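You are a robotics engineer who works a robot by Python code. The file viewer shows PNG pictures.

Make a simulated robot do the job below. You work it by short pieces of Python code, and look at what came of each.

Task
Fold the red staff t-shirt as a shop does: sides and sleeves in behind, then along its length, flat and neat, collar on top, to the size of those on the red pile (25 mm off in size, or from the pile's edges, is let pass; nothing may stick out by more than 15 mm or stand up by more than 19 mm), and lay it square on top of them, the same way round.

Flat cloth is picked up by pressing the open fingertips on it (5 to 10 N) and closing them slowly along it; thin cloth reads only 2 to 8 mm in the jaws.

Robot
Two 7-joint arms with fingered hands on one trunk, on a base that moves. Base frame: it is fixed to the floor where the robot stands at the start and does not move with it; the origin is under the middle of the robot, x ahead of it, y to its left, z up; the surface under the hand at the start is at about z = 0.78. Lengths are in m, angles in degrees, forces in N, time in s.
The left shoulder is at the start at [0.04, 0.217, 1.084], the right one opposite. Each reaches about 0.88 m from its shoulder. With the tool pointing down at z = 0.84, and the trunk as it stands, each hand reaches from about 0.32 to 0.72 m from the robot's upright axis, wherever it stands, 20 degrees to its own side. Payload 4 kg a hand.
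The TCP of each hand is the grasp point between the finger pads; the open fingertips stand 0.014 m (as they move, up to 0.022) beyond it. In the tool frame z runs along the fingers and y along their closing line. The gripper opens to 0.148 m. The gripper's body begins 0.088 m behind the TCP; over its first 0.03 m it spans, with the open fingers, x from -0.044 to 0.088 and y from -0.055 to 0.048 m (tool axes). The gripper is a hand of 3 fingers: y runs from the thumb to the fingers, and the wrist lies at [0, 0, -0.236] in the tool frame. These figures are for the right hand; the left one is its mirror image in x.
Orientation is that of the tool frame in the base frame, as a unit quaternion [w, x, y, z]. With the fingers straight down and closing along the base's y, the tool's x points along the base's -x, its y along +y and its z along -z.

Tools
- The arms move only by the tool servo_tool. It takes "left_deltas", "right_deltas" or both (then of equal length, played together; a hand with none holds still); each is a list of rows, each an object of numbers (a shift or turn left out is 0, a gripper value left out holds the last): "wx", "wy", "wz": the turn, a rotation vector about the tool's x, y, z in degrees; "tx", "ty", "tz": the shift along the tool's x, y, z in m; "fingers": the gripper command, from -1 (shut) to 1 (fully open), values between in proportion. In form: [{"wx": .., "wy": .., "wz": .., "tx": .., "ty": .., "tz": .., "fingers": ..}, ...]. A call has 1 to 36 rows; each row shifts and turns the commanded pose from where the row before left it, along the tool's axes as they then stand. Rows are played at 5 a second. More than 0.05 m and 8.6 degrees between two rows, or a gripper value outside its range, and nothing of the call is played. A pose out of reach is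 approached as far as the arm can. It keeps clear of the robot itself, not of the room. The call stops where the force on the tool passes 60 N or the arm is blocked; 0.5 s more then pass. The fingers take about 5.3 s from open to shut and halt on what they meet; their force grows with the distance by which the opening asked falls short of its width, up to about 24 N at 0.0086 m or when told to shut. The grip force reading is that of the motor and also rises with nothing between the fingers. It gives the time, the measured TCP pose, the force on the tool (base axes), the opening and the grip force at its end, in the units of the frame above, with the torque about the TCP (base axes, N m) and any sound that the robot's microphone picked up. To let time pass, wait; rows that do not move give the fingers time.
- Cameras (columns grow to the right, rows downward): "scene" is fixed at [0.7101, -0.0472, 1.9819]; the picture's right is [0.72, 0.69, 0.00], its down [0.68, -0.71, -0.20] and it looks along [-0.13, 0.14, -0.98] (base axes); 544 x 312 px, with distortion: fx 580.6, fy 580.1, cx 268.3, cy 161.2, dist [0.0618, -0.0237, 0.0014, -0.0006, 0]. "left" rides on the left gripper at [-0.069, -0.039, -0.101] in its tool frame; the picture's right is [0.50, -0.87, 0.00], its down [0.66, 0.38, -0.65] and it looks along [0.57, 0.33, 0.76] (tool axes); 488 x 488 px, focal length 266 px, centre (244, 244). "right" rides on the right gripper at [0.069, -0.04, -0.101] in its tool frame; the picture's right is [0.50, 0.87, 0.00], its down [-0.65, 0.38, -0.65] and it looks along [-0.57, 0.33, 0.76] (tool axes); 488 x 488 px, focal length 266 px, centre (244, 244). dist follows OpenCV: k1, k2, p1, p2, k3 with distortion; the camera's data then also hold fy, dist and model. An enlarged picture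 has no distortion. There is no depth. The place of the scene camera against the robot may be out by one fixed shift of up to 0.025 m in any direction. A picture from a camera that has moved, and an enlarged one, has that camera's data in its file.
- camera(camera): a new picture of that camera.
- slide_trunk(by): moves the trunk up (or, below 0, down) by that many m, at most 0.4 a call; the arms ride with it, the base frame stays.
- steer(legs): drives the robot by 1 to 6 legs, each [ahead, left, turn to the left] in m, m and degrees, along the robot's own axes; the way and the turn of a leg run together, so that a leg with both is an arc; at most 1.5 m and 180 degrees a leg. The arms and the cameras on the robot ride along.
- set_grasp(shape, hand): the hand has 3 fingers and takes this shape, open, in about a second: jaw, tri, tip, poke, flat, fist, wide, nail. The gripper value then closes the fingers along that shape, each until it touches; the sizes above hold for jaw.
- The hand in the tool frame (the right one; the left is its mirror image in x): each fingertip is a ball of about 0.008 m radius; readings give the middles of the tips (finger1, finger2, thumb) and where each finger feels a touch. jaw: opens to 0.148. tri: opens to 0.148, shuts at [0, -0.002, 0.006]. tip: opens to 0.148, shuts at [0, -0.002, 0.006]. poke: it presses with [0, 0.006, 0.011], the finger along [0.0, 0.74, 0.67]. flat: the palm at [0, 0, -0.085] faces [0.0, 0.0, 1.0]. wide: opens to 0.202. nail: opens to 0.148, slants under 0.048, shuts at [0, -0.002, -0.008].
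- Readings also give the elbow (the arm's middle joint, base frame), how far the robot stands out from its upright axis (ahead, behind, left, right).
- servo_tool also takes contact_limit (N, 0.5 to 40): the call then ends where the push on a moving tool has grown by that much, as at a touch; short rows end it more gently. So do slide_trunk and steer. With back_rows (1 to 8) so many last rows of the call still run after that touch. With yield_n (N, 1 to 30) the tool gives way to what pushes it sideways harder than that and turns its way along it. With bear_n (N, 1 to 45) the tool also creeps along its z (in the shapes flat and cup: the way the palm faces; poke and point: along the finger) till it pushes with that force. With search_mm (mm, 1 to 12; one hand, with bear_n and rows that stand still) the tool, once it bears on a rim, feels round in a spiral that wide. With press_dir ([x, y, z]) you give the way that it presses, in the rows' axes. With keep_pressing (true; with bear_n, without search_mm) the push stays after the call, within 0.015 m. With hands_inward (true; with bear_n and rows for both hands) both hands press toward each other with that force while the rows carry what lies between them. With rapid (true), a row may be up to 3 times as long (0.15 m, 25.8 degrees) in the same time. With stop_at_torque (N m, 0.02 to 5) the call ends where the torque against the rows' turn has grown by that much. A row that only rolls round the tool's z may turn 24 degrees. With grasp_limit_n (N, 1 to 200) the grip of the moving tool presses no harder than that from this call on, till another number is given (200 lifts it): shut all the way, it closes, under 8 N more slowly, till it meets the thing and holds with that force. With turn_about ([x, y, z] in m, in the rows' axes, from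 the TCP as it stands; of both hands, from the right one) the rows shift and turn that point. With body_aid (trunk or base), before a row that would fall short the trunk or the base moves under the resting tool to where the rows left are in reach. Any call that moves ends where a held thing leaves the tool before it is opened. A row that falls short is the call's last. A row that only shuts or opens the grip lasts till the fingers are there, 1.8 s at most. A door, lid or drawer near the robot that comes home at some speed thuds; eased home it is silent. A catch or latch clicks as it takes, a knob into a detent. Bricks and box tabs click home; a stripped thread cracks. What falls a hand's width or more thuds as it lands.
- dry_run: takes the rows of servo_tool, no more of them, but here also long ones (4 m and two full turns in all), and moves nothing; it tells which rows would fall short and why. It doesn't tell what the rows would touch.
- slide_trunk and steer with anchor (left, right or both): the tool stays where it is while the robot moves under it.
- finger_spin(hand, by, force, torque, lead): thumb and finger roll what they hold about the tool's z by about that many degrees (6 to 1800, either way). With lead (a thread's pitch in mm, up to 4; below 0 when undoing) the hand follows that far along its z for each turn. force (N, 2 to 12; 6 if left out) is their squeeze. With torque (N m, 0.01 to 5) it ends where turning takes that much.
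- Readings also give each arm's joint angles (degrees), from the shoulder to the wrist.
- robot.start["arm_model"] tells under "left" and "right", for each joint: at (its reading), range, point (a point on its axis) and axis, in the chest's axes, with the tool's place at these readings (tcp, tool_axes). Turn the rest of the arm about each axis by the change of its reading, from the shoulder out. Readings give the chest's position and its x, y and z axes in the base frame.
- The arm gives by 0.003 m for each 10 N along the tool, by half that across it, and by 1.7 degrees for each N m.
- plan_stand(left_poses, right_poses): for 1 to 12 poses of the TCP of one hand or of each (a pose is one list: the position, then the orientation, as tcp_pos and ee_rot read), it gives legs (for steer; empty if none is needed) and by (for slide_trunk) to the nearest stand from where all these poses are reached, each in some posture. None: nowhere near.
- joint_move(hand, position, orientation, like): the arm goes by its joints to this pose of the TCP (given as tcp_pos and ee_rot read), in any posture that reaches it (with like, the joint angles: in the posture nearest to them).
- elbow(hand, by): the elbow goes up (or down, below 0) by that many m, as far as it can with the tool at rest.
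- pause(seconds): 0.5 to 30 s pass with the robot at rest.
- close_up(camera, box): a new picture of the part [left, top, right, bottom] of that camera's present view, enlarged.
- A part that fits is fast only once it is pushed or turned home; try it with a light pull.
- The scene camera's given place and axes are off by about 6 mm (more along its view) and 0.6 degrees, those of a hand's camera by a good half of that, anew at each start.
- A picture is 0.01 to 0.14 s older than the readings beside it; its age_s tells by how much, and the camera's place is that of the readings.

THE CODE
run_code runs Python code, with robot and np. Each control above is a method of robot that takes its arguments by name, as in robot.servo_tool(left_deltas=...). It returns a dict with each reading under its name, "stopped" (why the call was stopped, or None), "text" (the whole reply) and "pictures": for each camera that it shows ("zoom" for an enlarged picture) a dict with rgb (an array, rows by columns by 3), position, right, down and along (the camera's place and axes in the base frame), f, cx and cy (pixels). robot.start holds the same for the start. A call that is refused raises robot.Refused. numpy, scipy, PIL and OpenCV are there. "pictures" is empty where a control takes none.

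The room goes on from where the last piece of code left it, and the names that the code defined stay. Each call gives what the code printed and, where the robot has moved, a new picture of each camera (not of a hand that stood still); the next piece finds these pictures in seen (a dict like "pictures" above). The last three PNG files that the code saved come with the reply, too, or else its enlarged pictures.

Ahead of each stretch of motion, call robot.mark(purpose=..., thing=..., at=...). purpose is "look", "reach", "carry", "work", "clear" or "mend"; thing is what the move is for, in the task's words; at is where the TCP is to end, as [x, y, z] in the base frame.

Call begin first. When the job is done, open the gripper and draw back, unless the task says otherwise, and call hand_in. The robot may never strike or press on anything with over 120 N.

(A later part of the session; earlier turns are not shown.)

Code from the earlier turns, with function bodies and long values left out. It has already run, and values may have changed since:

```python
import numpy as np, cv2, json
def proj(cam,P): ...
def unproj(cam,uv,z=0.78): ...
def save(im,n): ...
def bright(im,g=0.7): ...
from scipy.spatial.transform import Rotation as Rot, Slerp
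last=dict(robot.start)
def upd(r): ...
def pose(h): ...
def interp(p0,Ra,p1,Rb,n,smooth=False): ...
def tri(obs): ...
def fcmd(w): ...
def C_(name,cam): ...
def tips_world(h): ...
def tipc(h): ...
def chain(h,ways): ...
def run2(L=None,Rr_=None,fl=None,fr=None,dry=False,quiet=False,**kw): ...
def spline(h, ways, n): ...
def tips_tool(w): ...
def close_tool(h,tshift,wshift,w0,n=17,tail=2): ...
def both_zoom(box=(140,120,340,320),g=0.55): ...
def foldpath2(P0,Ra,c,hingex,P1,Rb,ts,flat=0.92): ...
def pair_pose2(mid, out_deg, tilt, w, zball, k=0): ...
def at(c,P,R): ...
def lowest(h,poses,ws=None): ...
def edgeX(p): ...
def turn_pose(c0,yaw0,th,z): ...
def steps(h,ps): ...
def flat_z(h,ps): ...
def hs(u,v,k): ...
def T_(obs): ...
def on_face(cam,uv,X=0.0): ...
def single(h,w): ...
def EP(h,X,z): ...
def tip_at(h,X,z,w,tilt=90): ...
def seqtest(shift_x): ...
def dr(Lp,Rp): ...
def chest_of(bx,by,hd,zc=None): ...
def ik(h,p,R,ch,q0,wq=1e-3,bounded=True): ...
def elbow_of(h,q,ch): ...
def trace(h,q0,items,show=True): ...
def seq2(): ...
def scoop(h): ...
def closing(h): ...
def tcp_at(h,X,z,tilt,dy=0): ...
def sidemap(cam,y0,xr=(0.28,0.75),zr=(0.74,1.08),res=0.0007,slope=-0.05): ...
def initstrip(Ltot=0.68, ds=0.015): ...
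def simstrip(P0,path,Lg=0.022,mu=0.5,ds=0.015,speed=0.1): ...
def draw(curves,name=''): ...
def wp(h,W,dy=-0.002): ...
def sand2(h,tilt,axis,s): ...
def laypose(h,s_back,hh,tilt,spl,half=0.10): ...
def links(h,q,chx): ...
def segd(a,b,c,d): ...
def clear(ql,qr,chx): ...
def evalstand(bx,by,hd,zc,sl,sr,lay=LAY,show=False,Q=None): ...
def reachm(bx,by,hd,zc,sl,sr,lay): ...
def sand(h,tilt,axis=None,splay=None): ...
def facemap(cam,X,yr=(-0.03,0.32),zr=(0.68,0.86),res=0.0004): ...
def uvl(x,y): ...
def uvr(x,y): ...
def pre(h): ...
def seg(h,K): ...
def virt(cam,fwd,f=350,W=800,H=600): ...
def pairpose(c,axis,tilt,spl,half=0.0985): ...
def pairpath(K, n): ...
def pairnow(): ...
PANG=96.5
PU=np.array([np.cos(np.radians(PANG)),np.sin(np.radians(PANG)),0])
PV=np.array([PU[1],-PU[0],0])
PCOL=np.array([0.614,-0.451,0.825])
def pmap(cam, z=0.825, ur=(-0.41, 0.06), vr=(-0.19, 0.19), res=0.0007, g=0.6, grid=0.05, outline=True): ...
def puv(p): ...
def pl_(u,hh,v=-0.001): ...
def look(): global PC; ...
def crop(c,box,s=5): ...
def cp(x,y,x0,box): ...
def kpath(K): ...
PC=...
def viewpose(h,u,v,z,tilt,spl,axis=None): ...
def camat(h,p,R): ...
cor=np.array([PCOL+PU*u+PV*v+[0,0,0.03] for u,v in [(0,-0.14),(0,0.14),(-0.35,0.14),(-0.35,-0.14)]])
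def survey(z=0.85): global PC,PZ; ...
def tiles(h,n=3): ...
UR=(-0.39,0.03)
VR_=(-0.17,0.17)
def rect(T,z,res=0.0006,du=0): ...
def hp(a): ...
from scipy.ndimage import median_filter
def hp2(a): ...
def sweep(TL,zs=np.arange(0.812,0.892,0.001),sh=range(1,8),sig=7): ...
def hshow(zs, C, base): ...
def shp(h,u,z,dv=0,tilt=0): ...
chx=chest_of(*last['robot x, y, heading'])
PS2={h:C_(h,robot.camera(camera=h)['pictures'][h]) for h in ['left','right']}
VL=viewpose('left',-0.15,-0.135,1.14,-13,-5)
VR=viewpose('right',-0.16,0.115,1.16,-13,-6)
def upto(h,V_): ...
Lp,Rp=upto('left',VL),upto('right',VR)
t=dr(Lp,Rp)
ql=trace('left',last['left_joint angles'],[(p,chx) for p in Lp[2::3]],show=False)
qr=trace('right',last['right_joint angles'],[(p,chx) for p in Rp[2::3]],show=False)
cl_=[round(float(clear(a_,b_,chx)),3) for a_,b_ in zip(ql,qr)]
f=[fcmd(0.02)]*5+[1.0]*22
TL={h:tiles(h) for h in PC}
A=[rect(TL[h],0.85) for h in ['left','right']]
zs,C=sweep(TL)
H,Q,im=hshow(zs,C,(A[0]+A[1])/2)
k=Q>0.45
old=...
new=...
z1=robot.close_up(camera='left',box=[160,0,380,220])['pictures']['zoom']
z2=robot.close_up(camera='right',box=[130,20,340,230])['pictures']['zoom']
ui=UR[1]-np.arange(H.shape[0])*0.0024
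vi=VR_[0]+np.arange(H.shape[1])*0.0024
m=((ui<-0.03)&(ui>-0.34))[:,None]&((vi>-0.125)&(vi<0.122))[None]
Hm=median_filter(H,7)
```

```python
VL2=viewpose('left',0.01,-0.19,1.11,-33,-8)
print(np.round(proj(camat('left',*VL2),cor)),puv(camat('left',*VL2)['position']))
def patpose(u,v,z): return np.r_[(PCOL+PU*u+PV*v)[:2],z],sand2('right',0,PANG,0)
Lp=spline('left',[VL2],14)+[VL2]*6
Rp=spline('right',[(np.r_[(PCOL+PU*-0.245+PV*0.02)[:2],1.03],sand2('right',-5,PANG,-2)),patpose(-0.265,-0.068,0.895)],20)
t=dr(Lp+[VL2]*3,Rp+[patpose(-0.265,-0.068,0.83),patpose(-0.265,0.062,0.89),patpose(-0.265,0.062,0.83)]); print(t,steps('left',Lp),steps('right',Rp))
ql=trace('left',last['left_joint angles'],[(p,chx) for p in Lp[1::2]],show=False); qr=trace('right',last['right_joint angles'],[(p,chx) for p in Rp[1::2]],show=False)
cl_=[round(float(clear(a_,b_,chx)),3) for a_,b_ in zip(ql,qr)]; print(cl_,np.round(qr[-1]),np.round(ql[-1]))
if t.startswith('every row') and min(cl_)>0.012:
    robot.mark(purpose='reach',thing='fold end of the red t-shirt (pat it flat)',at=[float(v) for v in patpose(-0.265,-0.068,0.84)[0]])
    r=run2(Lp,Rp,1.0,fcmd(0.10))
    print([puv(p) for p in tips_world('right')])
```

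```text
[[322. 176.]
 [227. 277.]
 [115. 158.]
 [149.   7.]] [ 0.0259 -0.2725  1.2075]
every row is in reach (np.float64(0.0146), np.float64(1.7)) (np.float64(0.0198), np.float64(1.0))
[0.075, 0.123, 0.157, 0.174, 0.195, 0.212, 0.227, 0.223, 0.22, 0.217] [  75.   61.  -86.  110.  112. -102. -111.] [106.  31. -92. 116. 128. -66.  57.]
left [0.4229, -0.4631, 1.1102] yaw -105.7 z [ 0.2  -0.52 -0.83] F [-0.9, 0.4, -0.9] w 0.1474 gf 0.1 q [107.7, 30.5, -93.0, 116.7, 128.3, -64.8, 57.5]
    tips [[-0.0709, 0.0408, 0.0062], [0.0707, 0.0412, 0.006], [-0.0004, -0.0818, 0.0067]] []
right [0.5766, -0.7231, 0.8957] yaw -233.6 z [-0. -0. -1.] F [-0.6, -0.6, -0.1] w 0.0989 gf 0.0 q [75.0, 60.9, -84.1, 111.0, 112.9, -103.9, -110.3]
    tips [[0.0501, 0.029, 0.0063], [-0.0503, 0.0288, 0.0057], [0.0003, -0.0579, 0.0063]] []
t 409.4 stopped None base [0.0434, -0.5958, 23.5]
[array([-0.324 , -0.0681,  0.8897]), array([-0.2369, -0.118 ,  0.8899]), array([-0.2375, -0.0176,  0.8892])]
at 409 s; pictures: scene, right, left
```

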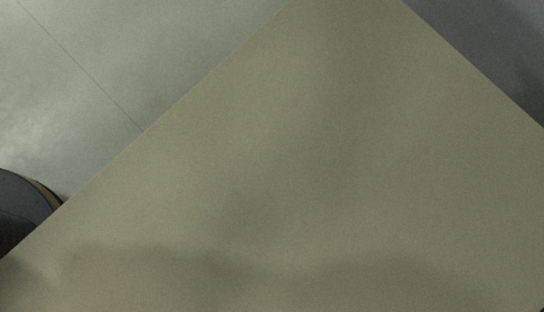

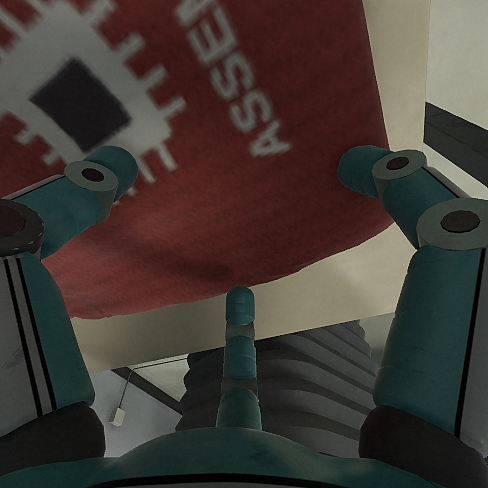

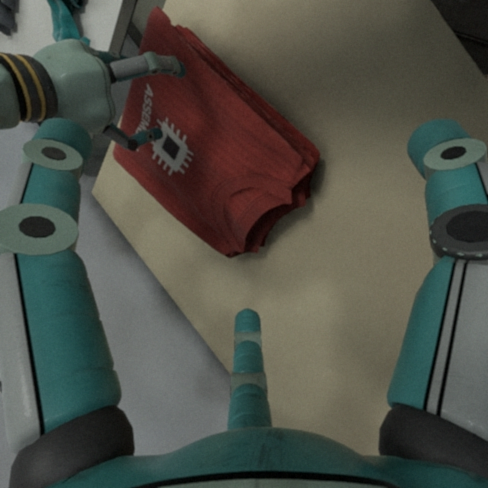

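```python
BX=[100,0,340,240]
def lz(): return C_('left',robot.close_up(camera='left',box=BX)['pictures']['zoom'])
B0=lz(); R0_=C_('right',robot.camera(camera='right')['pictures']['right'])
robot.mark(purpose='work',thing='fold end of the red t-shirt (pat it flat)',at=[float(v) for v in patpose(-0.265,-0.068,0.84)[0]])
r=run2(None,chain('right',[patpose(-0.265,-0.068,0.834)+(8,)]),contact_limit=4)
B1=lz()
r=run2(None,chain('right',[patpose(-0.265,-0.068,0.8955)+(5,)]))
B2=lz(); R2_=C_('right',robot.camera(camera='right')['pictures']['right'])
save(np.hstack([bright(b['rgb'],0.55) for b in (B0,B1,B2)]),'a.png')
save(np.hstack([bright(b['rgb'],0.55) for b in (R0_,R2_)]),'b.png')
```

```text
left [0.4229, -0.4629, 1.1101] yaw -105.7 z [ 0.2  -0.52 -0.83] F [-0.7, 0.0, -1.2] w 0.1474 gf 0.0 q [107.7, 30.5, -93.0, 116.6, 128.4, -64.9, 57.4]
    tips [[-0.0709, 0.0408, 0.0062], [0.0707, 0.0412, 0.006], [-0.0004, -0.0818, 0.0067]] []
right [0.5767, -0.7224, 0.8463] yaw -233.6 z [ 0. -0. -1.] F [0.1, -1.1, 2.2] w 0.0994 gf 0.0 q [69.9, 59.5, -86.0, 108.2, 105.0, -96.6, -114.1]
    tips [[0.0498, 0.0286, 0.005], [-0.0515, 0.0284, 0.0058], [0.0003, -0.0579, 0.0063]] []
t 412.4 stopped stopped in row 8 (right hand): the force on the tool changed by as much as was asked; the commanded pose now lies on the row's line, as far along as the tool got base [0.0434, -0.5958, 23.5]
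left [0.4228, -0.463, 1.1102] yaw -105.7 z [ 0.2  -0.52 -0.83] F [-0.9, 0.0, -1.1] w 0.1474 gf 0.0 q [107.7, 30.5, -93.0, 116.7, 128.4, -64.9, 57.5]
    tips [[-0.0709, 0.0408, 0.0062], [0.0707, 0.0412, 0.006], [-0.0004, -0.0818, 0.0067]] []
right [0.5765, -0.7221, 0.8954] yaw -233.5 z [-0.01  0.   -1.  ] F [0.1, -0.7, -0.2] w 0.1012 gf 0.1 q [76.2, 60.9, -85.6, 110.8, 113.0, -102.6, -111.1]
    tips [[0.0499, 0.03, 0.0057], [-0.0503, 0.0285, 0.0063], [0.0003, -0.0579, 0.0063]] []
t 413.9 stopped None base [0.0434, -0.5958, 23.5]
at 414 s; pictures: scene, a.png, b.png
```

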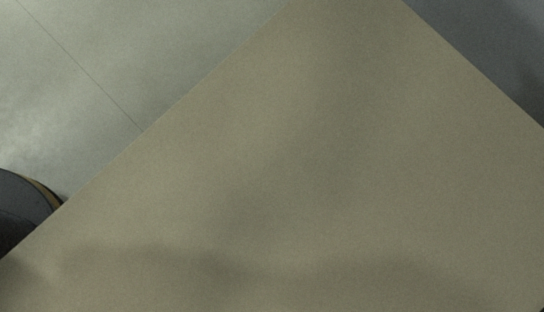

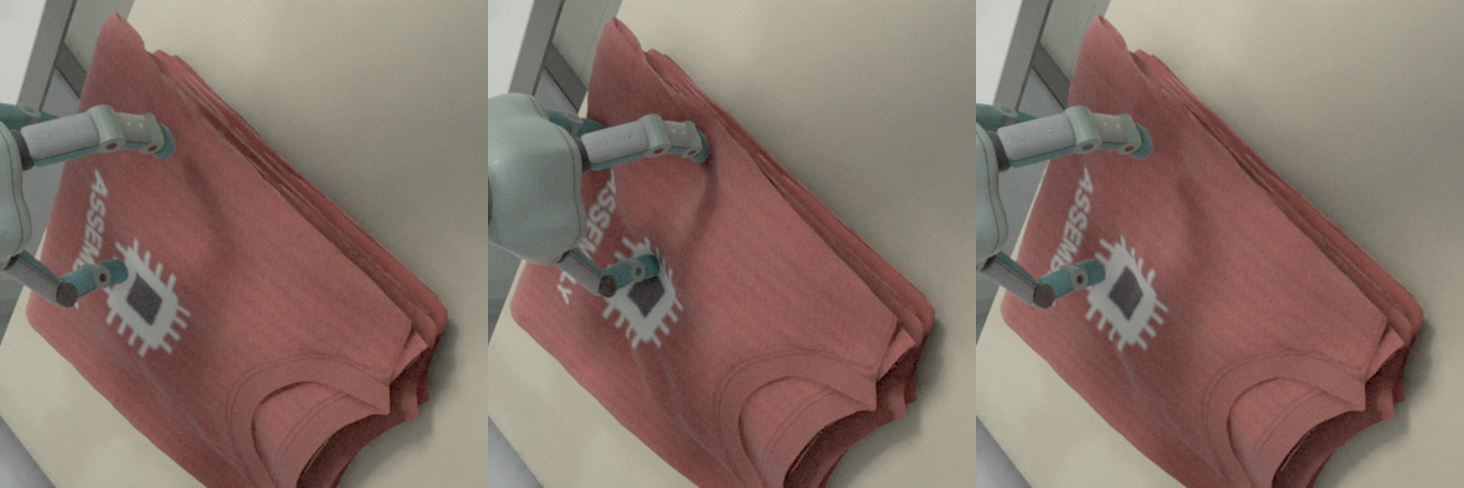

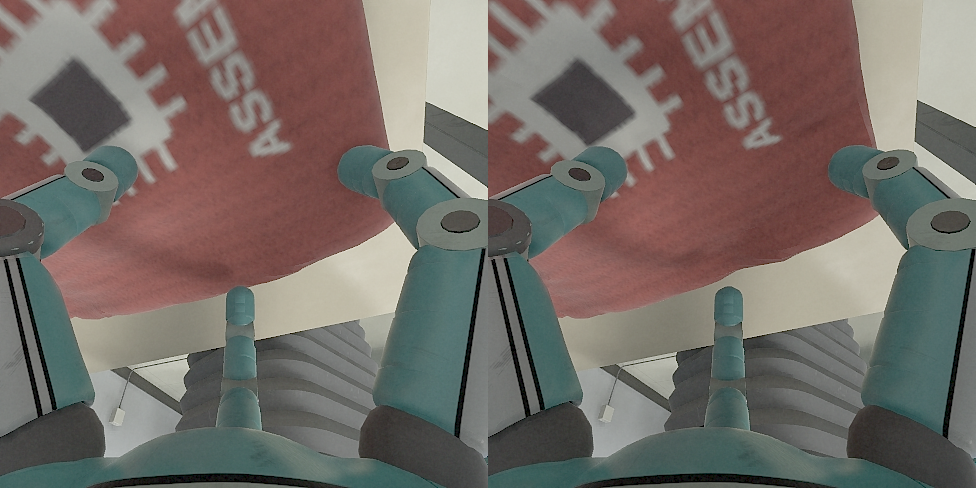

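```python
robot.mark(purpose='work',thing='fold end of the red t-shirt (pat it flat)',at=[float(v) for v in patpose(-0.268,0.064,0.845)[0]])
r=run2(None,spline('right',[patpose(-0.267,0.03,0.899),patpose(-0.268,0.064,0.884)],9),quiet=True)
r=run2(None,chain('right',[patpose(-0.268,0.064,0.836)+(7,)]),contact_limit=4)
r=run2(None,chain('right',[patpose(-0.268,0.064,0.90)+(5,)]),quiet=True)
B3=lz()
save(np.hstack([cv2.resize(bright(b['rgb'],0.55),None,fx=1.5,fy=1.5,interpolation=cv2.INTER_CUBIC) for b in (B0,B3)]),'a.png')
```

```text
left [0.4228, -0.463, 1.1101] yaw -105.7 z [ 0.2  -0.52 -0.83] F [-0.8, -0.1, -1.0] w 0.1474 gf 0.0 q [107.7, 30.5, -93.0, 116.7, 128.4, -64.9, 57.6]
    tips [[-0.0709, 0.0408, 0.0062], [0.0707, 0.0412, 0.006], [-0.0004, -0.0818, 0.0067]] []
right [0.7086, -0.7097, 0.8518] yaw -233.5 z [ 0.  0. -1.] F [0.1, -0.4, 0.7] w 0.1003 gf 0.1 q [71.9, 46.4, -79.6, 72.2, 109.5, -99.7, -137.1]
    tips [[0.0499, 0.0274, 0.006], [-0.0503, 0.0285, 0.0063], [-0.0009, -0.0583, 0.0075]] []
t 418.4 stopped stopped in row 7 (right hand): the force on the tool changed by as much as was asked; the commanded pose now lies on the row's line, as far along as the tool got base [0.0434, -0.5958, 23.5]
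at 420 s; pictures: scene, right, a.png
```

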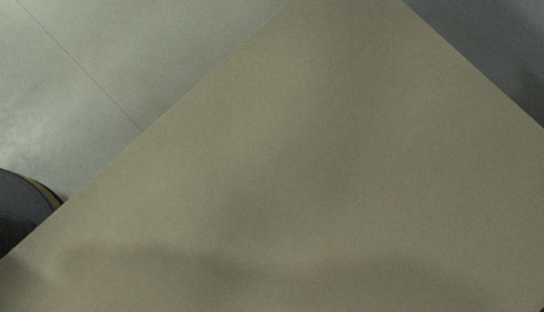

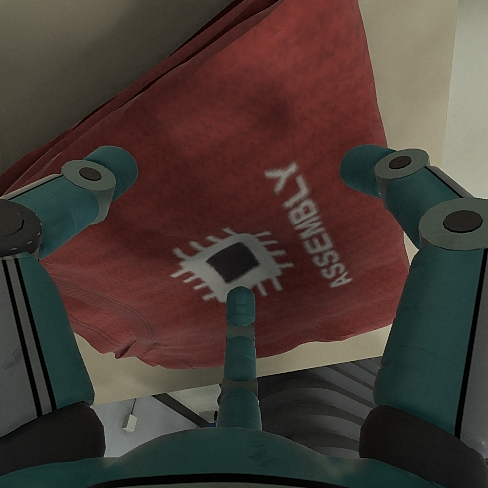

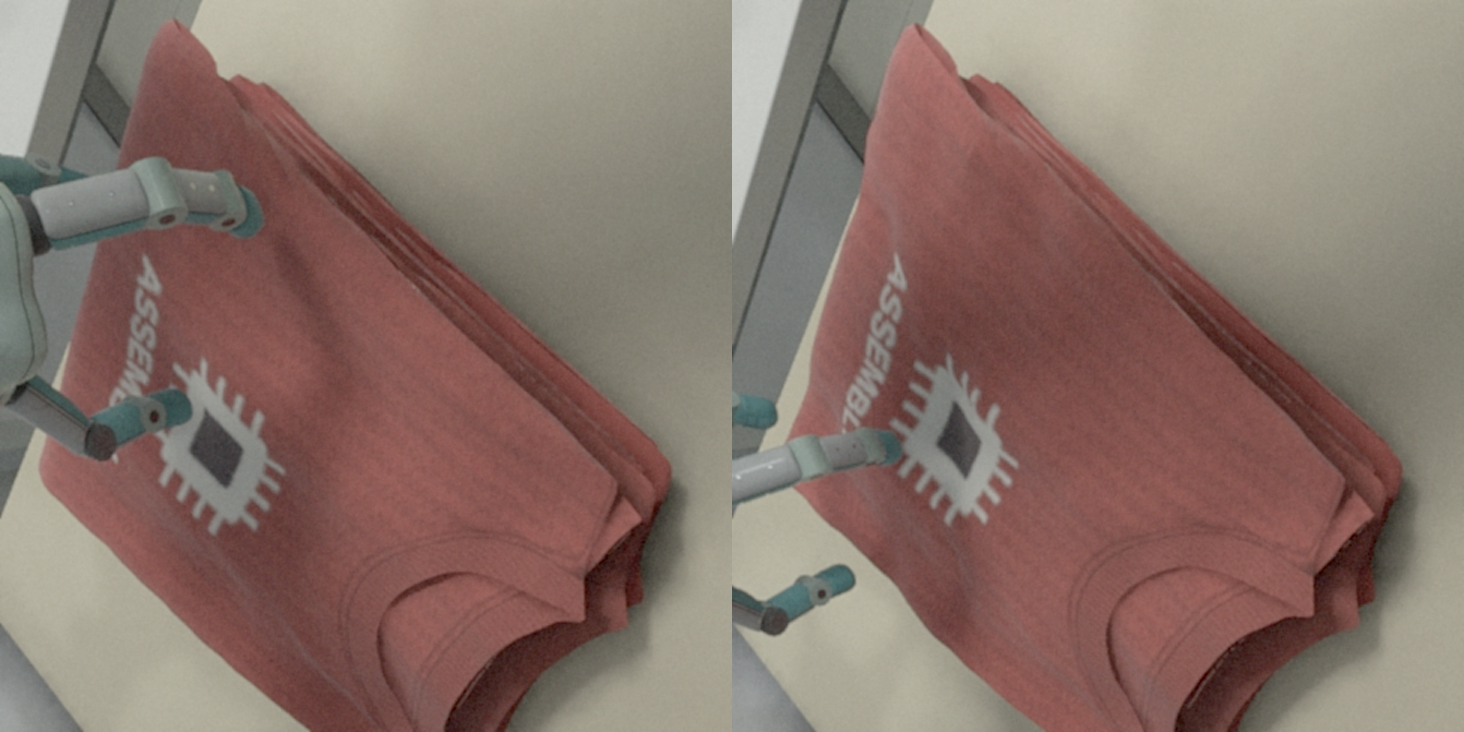

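```python
SV={'left':(-0.094,-12),'right':(0.091,-8)}
Lp=spline('left',[shp('left',-0.05,0.94,0.015),shp('left',-0.064,0.862)],23)
Rp=spline('right',[shp('right',-0.12,0.90,-0.004),shp('right',-0.062,0.862)],23)
t=dr(Lp,Rp); print(t,steps('left',Lp))
ql=trace('left',last['left_joint angles'],[(p,chx) for p in Lp[1::3]],show=False); qr=trace('right',last['right_joint angles'],[(p,chx) for p in Rp[1::3]],show=False)
cl_=[round(float(clear(a_,b_,chx)),3) for a_,b_ in zip(ql,qr)]; print(cl_)
if t.startswith('every row') and min(cl_)>0.012:
    robot.mark(purpose='reach',thing='shoulders of the folded red t-shirt (square it with the pile)',at=[float(v) for v in shp('right',-0.062,0.84)[0]])
    r=run2(Lp,Rp,fcmd(0.02),fcmd(0.02))
    PS0={h:C_(h,robot.camera(camera=h)['pictures'][h]) for h in ['left','right']}
    for h in ['left','right']: print([puv(p) for p in tips_world(h)])
    save(np.hstack([cv2.resize(bright(PS0[h]['rgb'][120:440,120:400],0.5),None,fx=2.5,fy=2.5,interpolation=cv2.INTER_CUBIC) for h in ['left','right']]),'a.png')
```

```text
every row is in reach (np.float64(0.015), np.float64(2.2))
[0.271, 0.235, 0.195, 0.155, 0.12, 0.091, 0.066, 0.049]
left [0.5275, -0.5259, 0.8682] yaw -114.1 z [ 0.21  0.02 -0.98] F [-0.6, -0.4, 0.0] w 0.0207 gf 0.0 q [94.8, -8.5, -116.9, 85.4, 103.6, -70.9, 70.1]
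    tips [[-0.0147, 0.0091, 0.0053], [0.015, 0.009, 0.0051], [0.0003, -0.0184, 0.0057]] []
right [0.7107, -0.5023, 0.8678] yaw -233.4 z [ 0.13  0.02 -0.99] F [0.2, -1.3, -0.1] w 0.0207 gf 0.2 q [76.0, 20.9, -80.9, 59.8, 100.7, -99.0, -123.9]
    tips [[0.0153, 0.0088, 0.0056], [-0.0157, 0.0092, 0.0069], [0.0003, -0.0183, 0.0057]] []
t 425.6 stopped None base [0.0434, -0.5958, 23.5]
[array([-0.0819, -0.0928,  0.8631]), array([-0.0561, -0.0784,  0.8664]), array([-0.0551, -0.1087,  0.8593])]
[array([-0.0795,  0.091 ,  0.8622]), array([-0.0529,  0.0755,  0.859 ]), array([-0.053 ,  0.1069,  0.8642])]
at 426 s; pictures: scene, right, left, a.png
```

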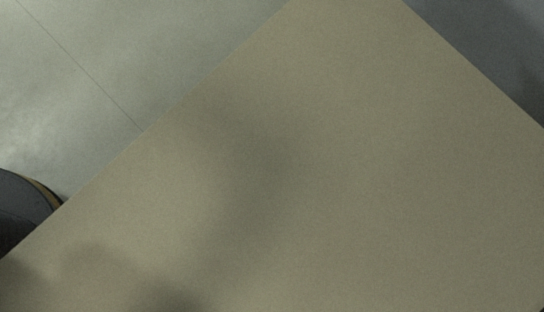

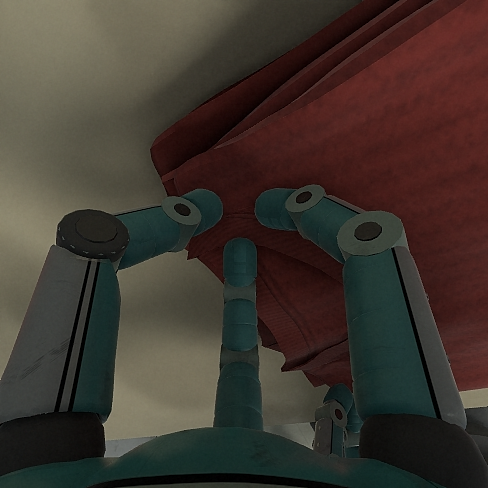

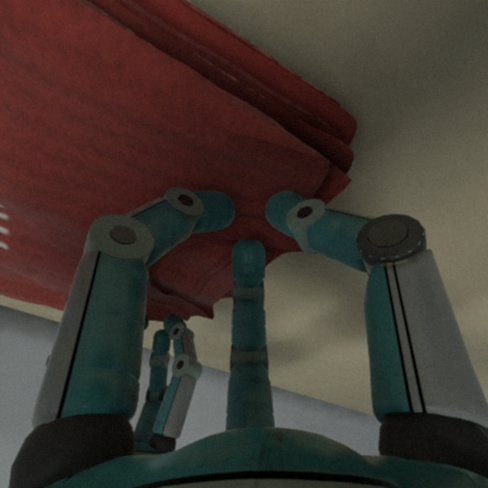

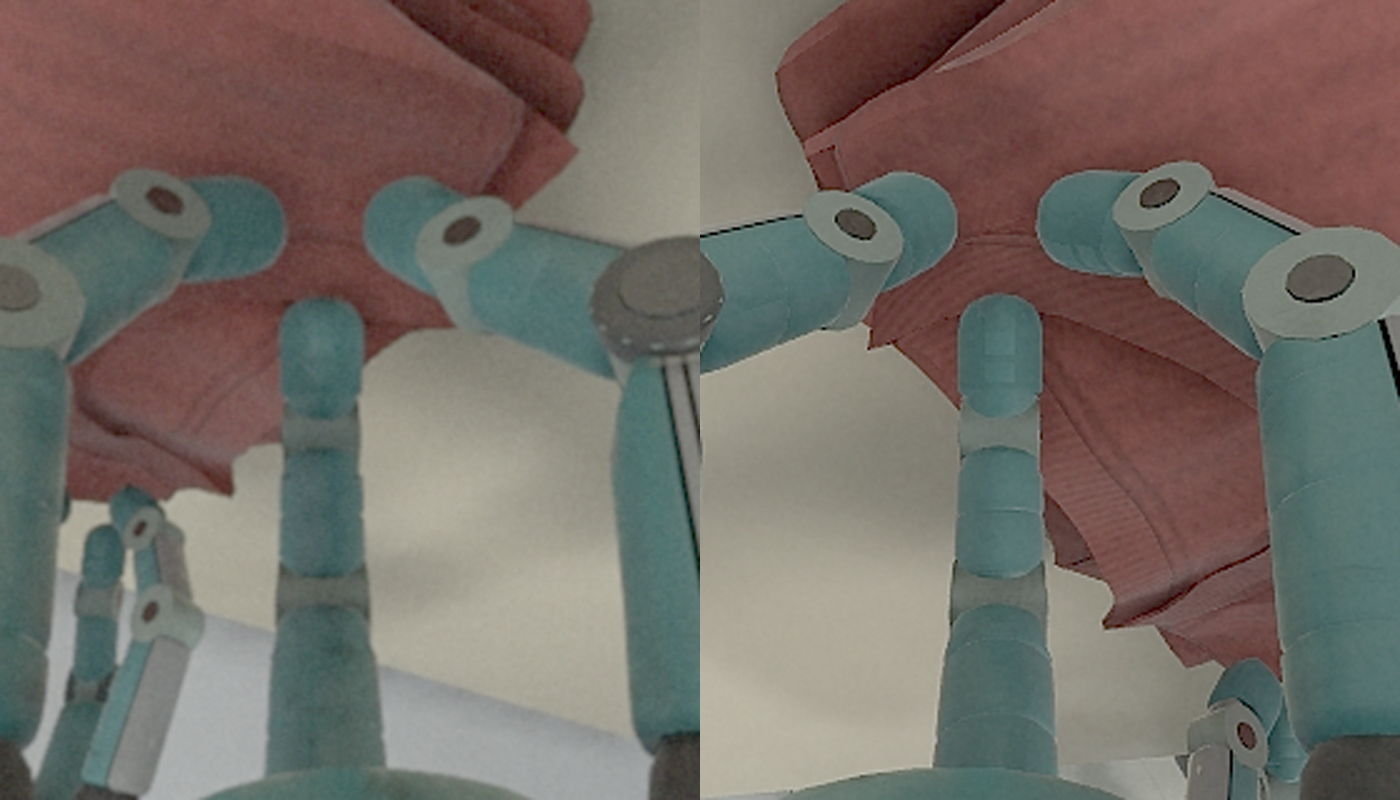

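```python
def cpp(x,y,x0=0): return ((x-x0+0.5)/2.5-0.5+120,(y+0.5)/2.5-0.5+120)
X,e=tri([(PS0['left'],cpp(232,494)),(PS0['right'],cpp(868,349,700))]); print('far tip',puv(X),e)
print('near tip',puv(unproj(PS0['right'],[cpp(1103,627,700)],0.840)[0]))
robot.mark(purpose='work',thing='shoulders of the folded red t-shirt (square it with the pile)',at=[float(v) for v in shp('right',-0.044,0.835)[0]])
Lp=chain('left',[shp('left',-0.064,0.836)+(4,),shp('left',-0.047,0.835,0.0)+(8,)]); Rp=chain('right',[shp('right',-0.062,0.835)+(4,),shp('right',-0.044,0.834,0.003)+(8,)])
r=run2(Lp,Rp,contact_limit=6)
PS1={h:C_(h,robot.camera(camera=h)['pictures'][h]) for h in ['left','right']}
for h in ['left','right']: print([puv(p) for p in tips_world(h)])
save(np.hstack([cv2.resize(bright(PS1[h]['rgb'][120:440,120:400],0.5),None,fx=2.5,fy=2.5,interpolation=cv2.INTER_CUBIC) for h in ['left','right']]),'a.png')
```

```text
far tip [-0.0122  0.0746  0.842 ] [array([ 0., -0.]), array([-0.,  0.])]
near tip [-0.0109 -0.0694  0.84  ]
left [0.5244, -0.5086, 0.8417] yaw -114.1 z [ 0.21  0.02 -0.98] F [0.4, -0.8, 0.6] w 0.0202 gf 0.1 q [91.8, -6.5, -118.5, 85.7, 99.5, -69.1, 69.7]
    tips [[-0.0156, 0.009, 0.0053], [0.015, 0.009, 0.0051], [0.0003, -0.0184, 0.0057]] []
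right [0.711, -0.4847, 0.8403] yaw -233.2 z [ 0.14  0.01 -0.99] F [0.2, -2.8, 1.9] w 0.02 gf 0.1 q [73.8, 16.7, -80.8, 54.0, 96.5, -95.4, -126.6]
    tips [[0.016, 0.0089, 0.0062], [-0.0157, 0.0092, 0.0069], [0.0003, -0.0183, 0.0057]] []
t 428.8 stopped None base [0.0434, -0.5958, 23.5]
[array([-0.0651, -0.0945,  0.8365]), array([-0.0386, -0.0795,  0.8399]), array([-0.0376, -0.1098,  0.8328])]
[array([-0.0628,  0.0937,  0.8343]), array([-0.0355,  0.0779,  0.8311]), array([-0.0356,  0.1092,  0.8369])]
at 429 s; pictures: scene, right, left, a.png
```

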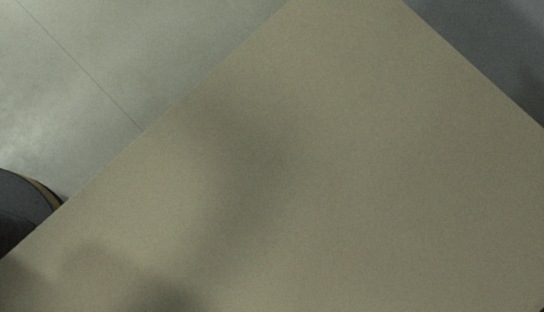

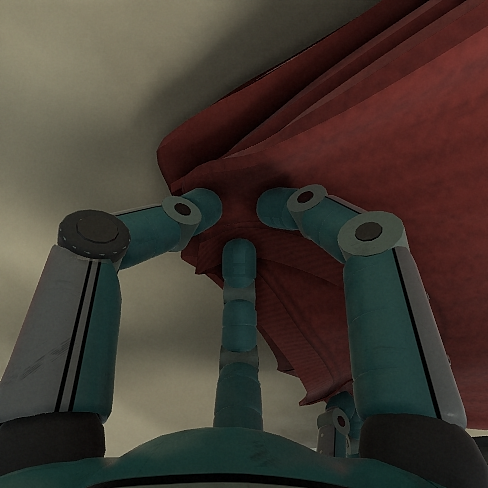

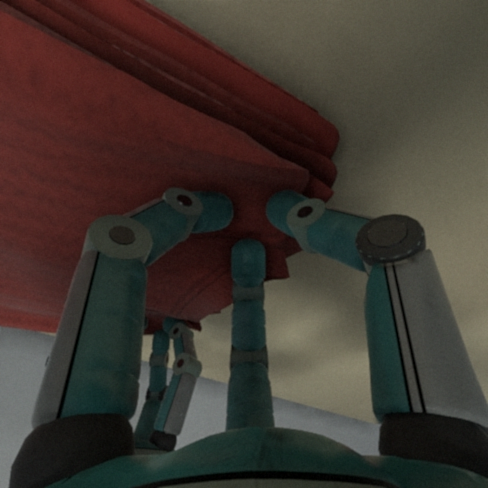

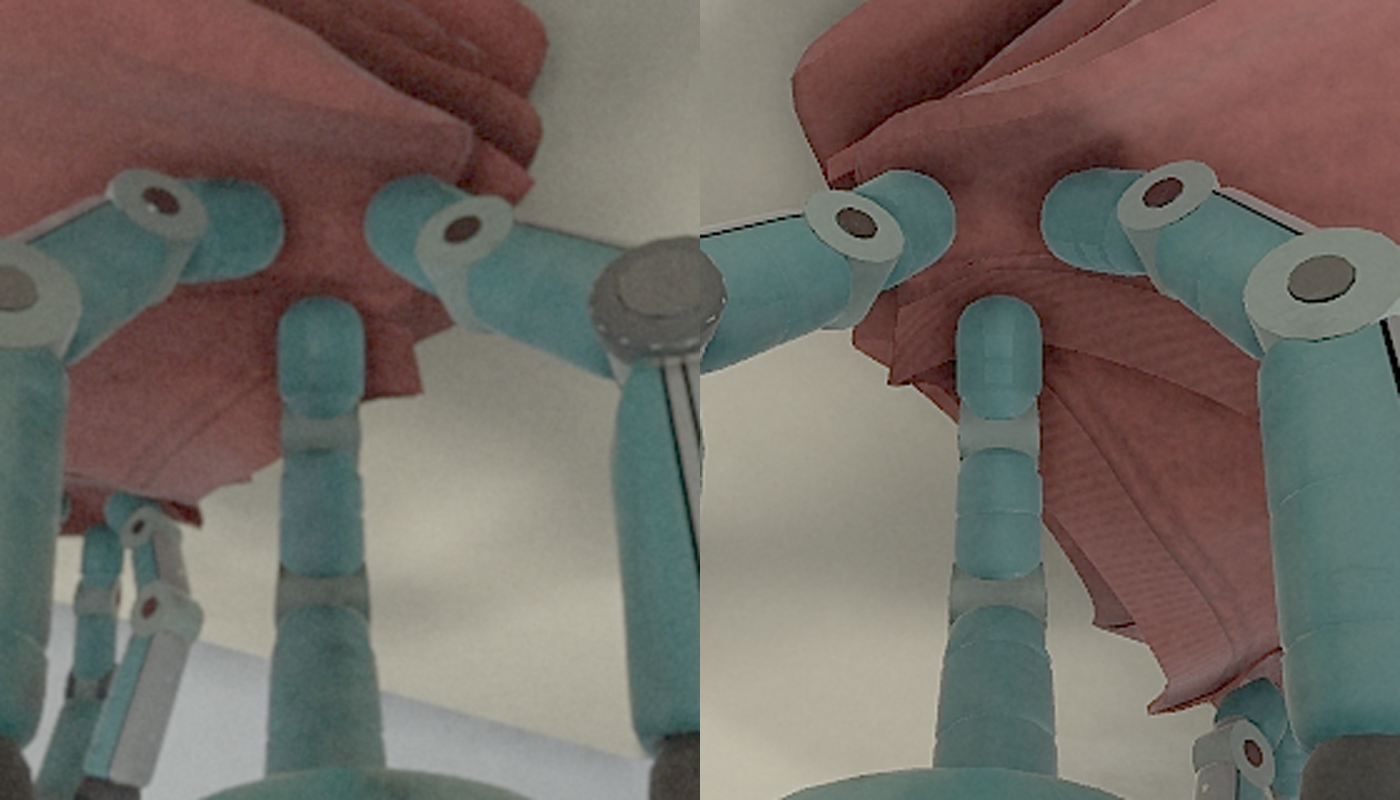

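```python
for nm,a,b in [('far tip',(202,527),(889,385)),('near tip',(422,394),(1149,712))]:
    X,e=tri([(PS1['left'],cpp(*a)),(PS1['right'],cpp(*b,700))]); print(nm,puv(X),e)
X,e=tri([(PS1['left'],cpp(250,482)),(PS1['right'],cpp(853,342,700))]); print('pile far tip',puv(X),e)
print('pile near tip',puv(unproj(PS1['right'],[cpp(1093,624,700)],0.806)[0]))
for P in (PS0,PS1): print('near hem corner',puv(unproj(P['left'],[cpp(578,151) if P is PS0 else cpp(534,184)],0.826)[0]))
```

```text
far tip [-0.0046  0.0753  0.8318] [array([-0.3, -0.4]), array([-0.6,  0.6])]
near tip [-0.0049 -0.0724  0.8396] [array([-1.4, -1.7]), array([-1. ,  1.4])]
pile far tip [0.0133 0.0771 0.8059] [array([-0.3, -0.4]), array([-0.7,  0.6])]
pile near tip [ 0.0112 -0.0691  0.806 ]
near hem corner [-0.0167 -0.1233  0.826 ]
near hem corner [-0.0184 -0.1269  0.826 ]
at 429 s; pictures: none, as the robot has not moved
```

```python
Lp=chain('left',[shp('left',-0.046,0.8305,0.0)+(2,),shp('left',-0.035,0.829,0.0)+(7,)]); Rp=chain('right',[shp('right',-0.043,0.8325,0.003)+(2,),shp('right',-0.032,0.831,0.004)+(7,)])
r=run2(Lp,Rp,contact_limit=8)
PS2={h:C_(h,robot.camera(camera=h)['pictures'][h]) for h in ['left','right']}
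for h in ['left','right']: print([puv(p) for p in tips_world(h)])
save(np.hstack([cv2.resize(bright(PS2[h]['rgb'][120:440,120:400],0.5),None,fx=2.5,fy=2.5,interpolation=cv2.INTER_CUBIC) for h in ['left','right']]),'a.png')
```

```text
left [0.5236, -0.4972, 0.8348] yaw -114.1 z [ 0.21  0.02 -0.98] F [-0.2, -1.9, 1.5] w 0.0168 gf 0.4 q [91.1, -5.0, -118.9, 86.2, 98.3, -68.4, 69.0]
    tips [[-0.0141, 0.0076, 0.0051], [0.0134, 0.0073, 0.0054], [-0.0001, -0.0156, 0.0055]] []
right [0.7114, -0.4715, 0.837] yaw -233.3 z [ 0.13  0.02 -0.99] F [0.1, -2.8, 1.6] w 0.0198 gf 0.1 q [73.7, 14.1, -80.2, 49.7, 96.3, -94.5, -128.6]
    tips [[0.016, 0.0089, 0.0062], [-0.0157, 0.0092, 0.0069], [0.0003, -0.0183, 0.0057]] []
t 432.3 stopped None base [0.0434, -0.5958, 23.5]
[array([-0.0517, -0.0945,  0.8297]), array([-0.0277, -0.0812,  0.8322]), array([-0.0279, -0.1072,  0.8266])]
[array([-0.0497,  0.0956,  0.8309]), array([-0.0224,  0.0797,  0.828 ]), array([-0.0225,  0.1111,  0.8335])]
at 433 s; pictures: scene, right, left, a.png
```

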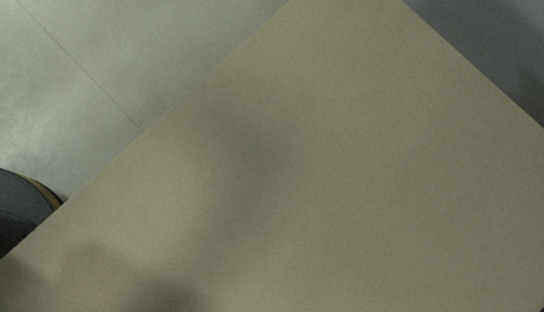

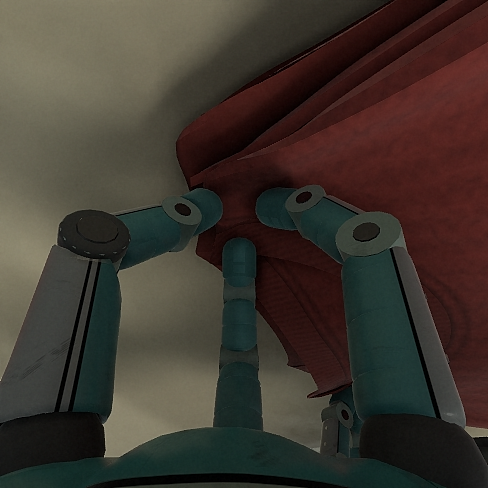

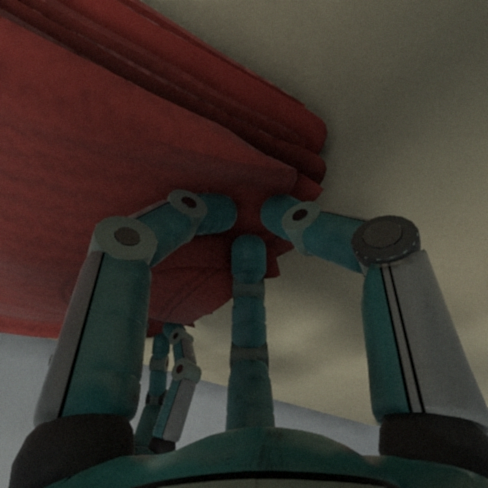

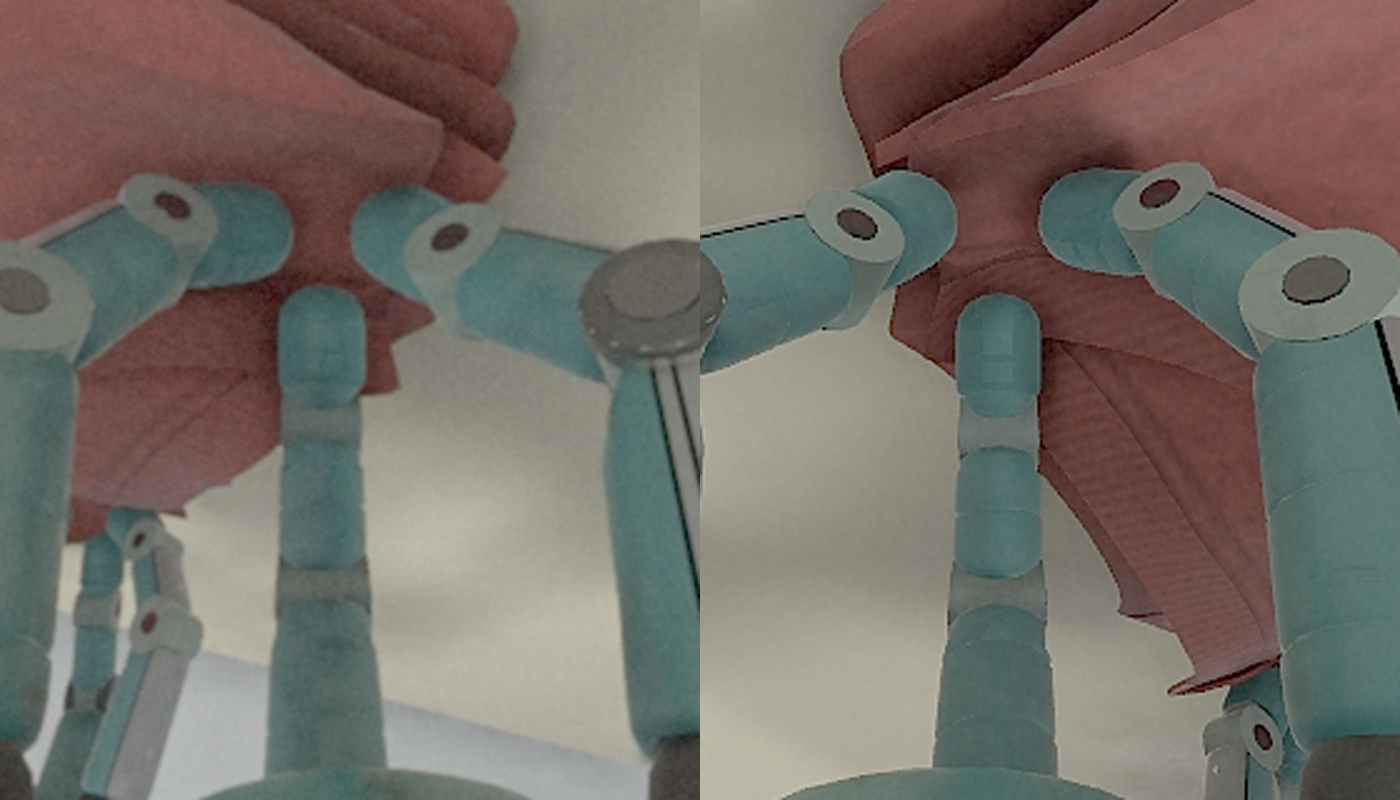

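```python
X,e=tri([(PS2['left'],cpp(399,390)),(PS2['right'],cpp(1169,693,700))]); print('near tip',puv(X),e)
Lp,Rp=upto('left',VL),upto('right',VR); t=dr(Lp,Rp); print(t)
f=[fcmd(0.02)]*5+[1.0]*22
if t.startswith('every row'):
    robot.mark(purpose='clear',thing='folded red t-shirt on the red pile',at=[float(v) for v in VR[0]])
    r=run2(Lp,Rp,f,f); survey(0.85)
```

```text
near tip [ 6.000e-04 -7.060e-02  8.332e-01] [array([-1.5, -1.8]), array([-1.1,  1.4])]
every row is in reach
left [0.4978, -0.6139, 1.1399] yaw -111.8 z [ 0.11 -0.22 -0.97] F [0.3, 0.5, -0.6] w 0.1458 gf 0.0 q [117.8, -8.0, -95.0, 80.2, 143.5, -86.0, 64.9]
    tips [[-0.0708, 0.0409, 0.0062], [0.0709, 0.041, 0.0052], [-0.0003, -0.0817, 0.0046]] []
right [0.7451, -0.5971, 1.1593] yaw -232.8 z [ 0.13 -0.21 -0.97] F [0.1, -0.8, -0.1] w 0.1479 gf 0.0 q [106.0, 19.8, -86.3, 44.8, 135.7, -142.9, -116.4]
    tips [[0.0709, 0.0413, 0.0057], [-0.0707, 0.0412, 0.0066], [0.0004, -0.0819, 0.0058]] []
t 440.6 stopped None base [0.0434, -0.5958, 23.5]
at 441 s; pictures: scene, right, left, a.png, b.png
```

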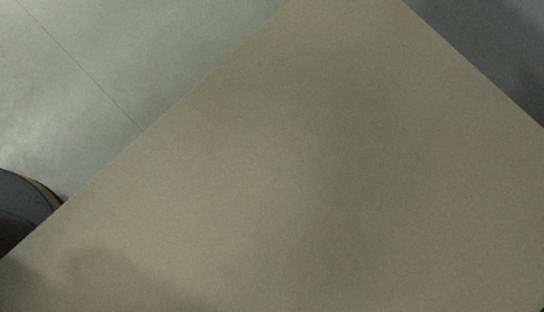

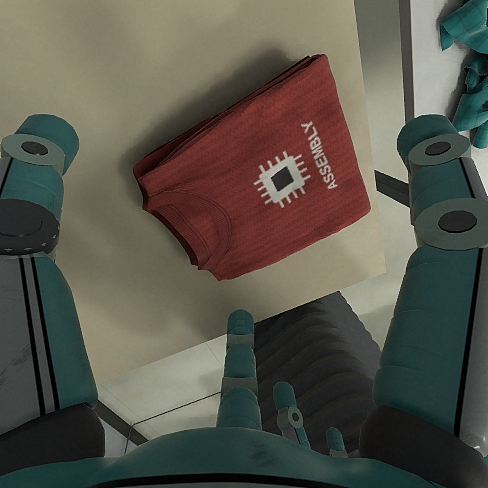

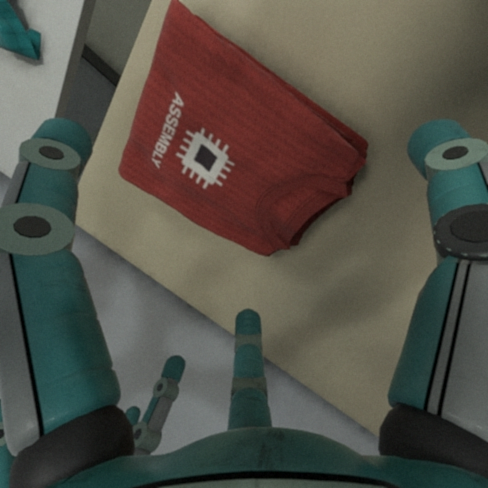

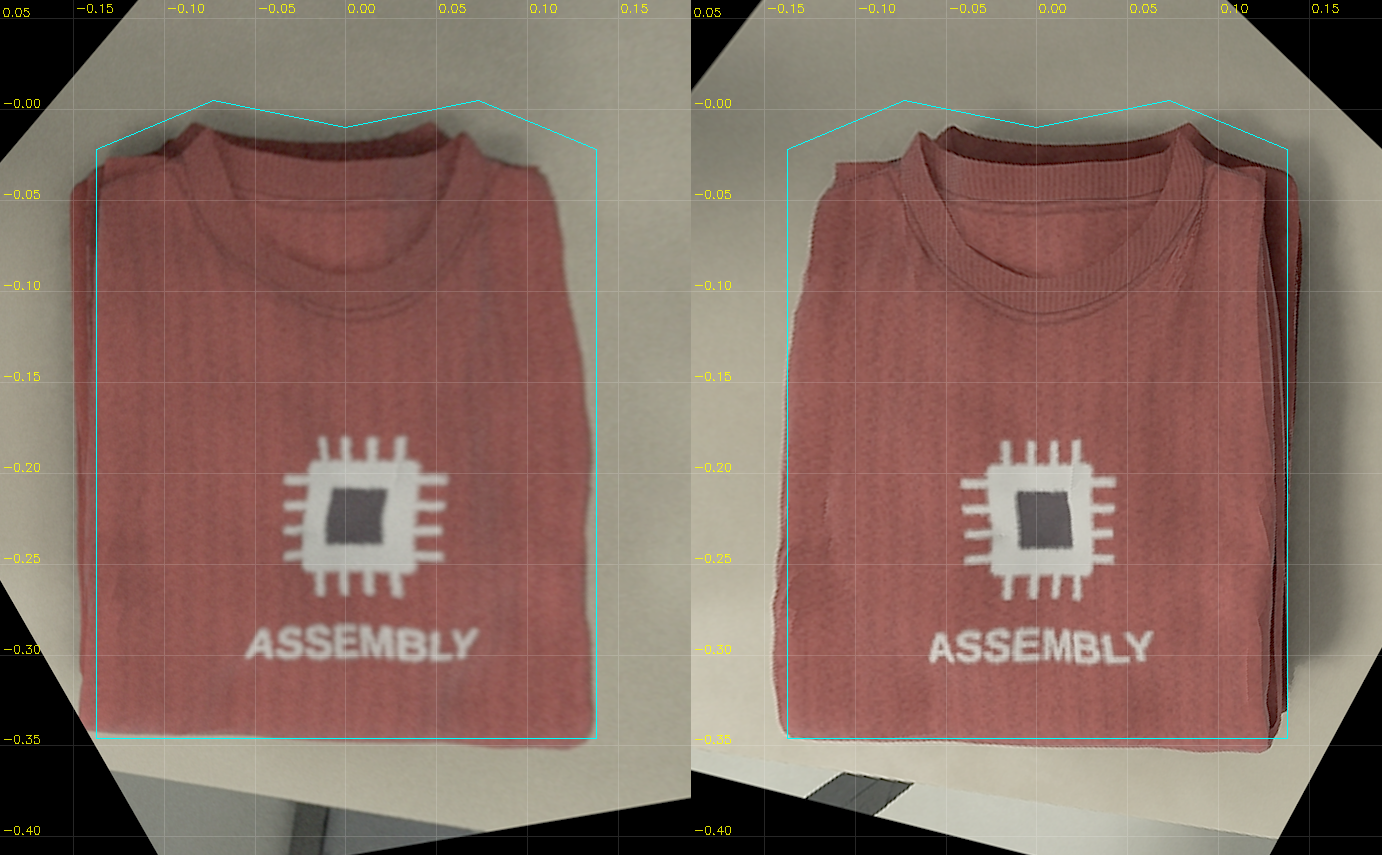

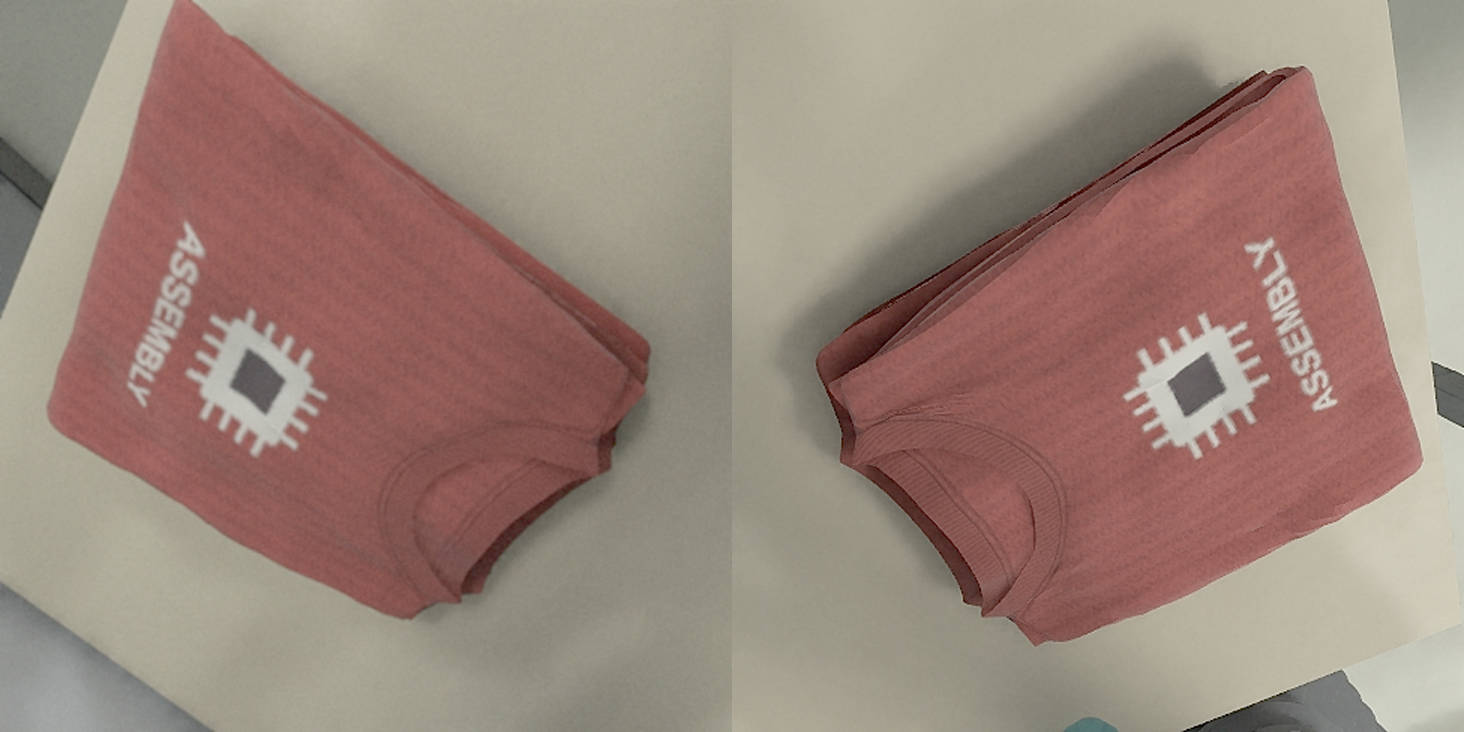

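```python
for nm,a,b in [('near tip',(597,473),(983,617)),('far tip',(461,602),(853,464)),('near hem corner',(645,386),(1035,645)),('pile near tip',(611,467),(964,602)),('pile far tip',(481,589),(841,462)),('chip',(257,381),(1198,386)),('far fold corner',(51,423),(1308,69)),('near fold corner',(180,-4),(1421,467)),('far shoulder',(412,617),(845,375)),('near shoulder',(628,372),(1060,641))]:
    X,e=tri([(PZ['left'],uvl(*a)),(PZ['right'],uvr(*b))]); print(nm,puv(X),e)
TL={h:tiles(h) for h in PC}
A=[rect(TL[h],0.85) for h in ['left','right']]
zs,C=sweep(TL); H,Q,im=hshow(zs,C,(A[0]+A[1])/2); save(im,'b.png')
Hm=median_filter(H,7); print('packet only',np.round((np.percentile(Hm[m],[5,25,50,75,95,99])-0.825)*1000))
```

```text
near tip [-0.007  -0.0726  0.8376] [array([-0.7, -0.6]), array([-0.5,  0.5])]
far tip [-0.0064  0.0748  0.8346] [array([-0.3, -0.3]), array([-0.3,  0.3])]
near hem corner [-0.0201 -0.1276  0.823 ] [array([-0.4, -0.4]), array([-0.3,  0.3])]
pile near tip [ 0.01   -0.0704  0.8045] [array([-0.7, -0.6]), array([-0.6,  0.6])]
pile far tip [0.0103 0.0738 0.8043] [array([0.2, 0.2]), array([ 0.3, -0.2])]
chip [-0.225   0.0038  0.8523] [array([-1.2, -0.7]), array([-1.2,  0.7])]
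far fold corner [-0.3455  0.1266  0.8584] [array([-3.3, -1.2]), array([-4.4,  2.5])]
near fold corner [-0.3436 -0.1442  0.8436] [array([-1.7, -1.3]), array([-1.3,  0.4])]
far shoulder [-0.0304  0.1214  0.8248] [array([-4. , -3.5]), array([-5.7,  4.3])]
near shoulder [-0.0396 -0.1301  0.8327] [array([-2.3, -1.9]), array([-1.7,  1.5])]
packet only [13. 24. 30. 32. 36. 41.]
at 441 s; pictures: b.png
```

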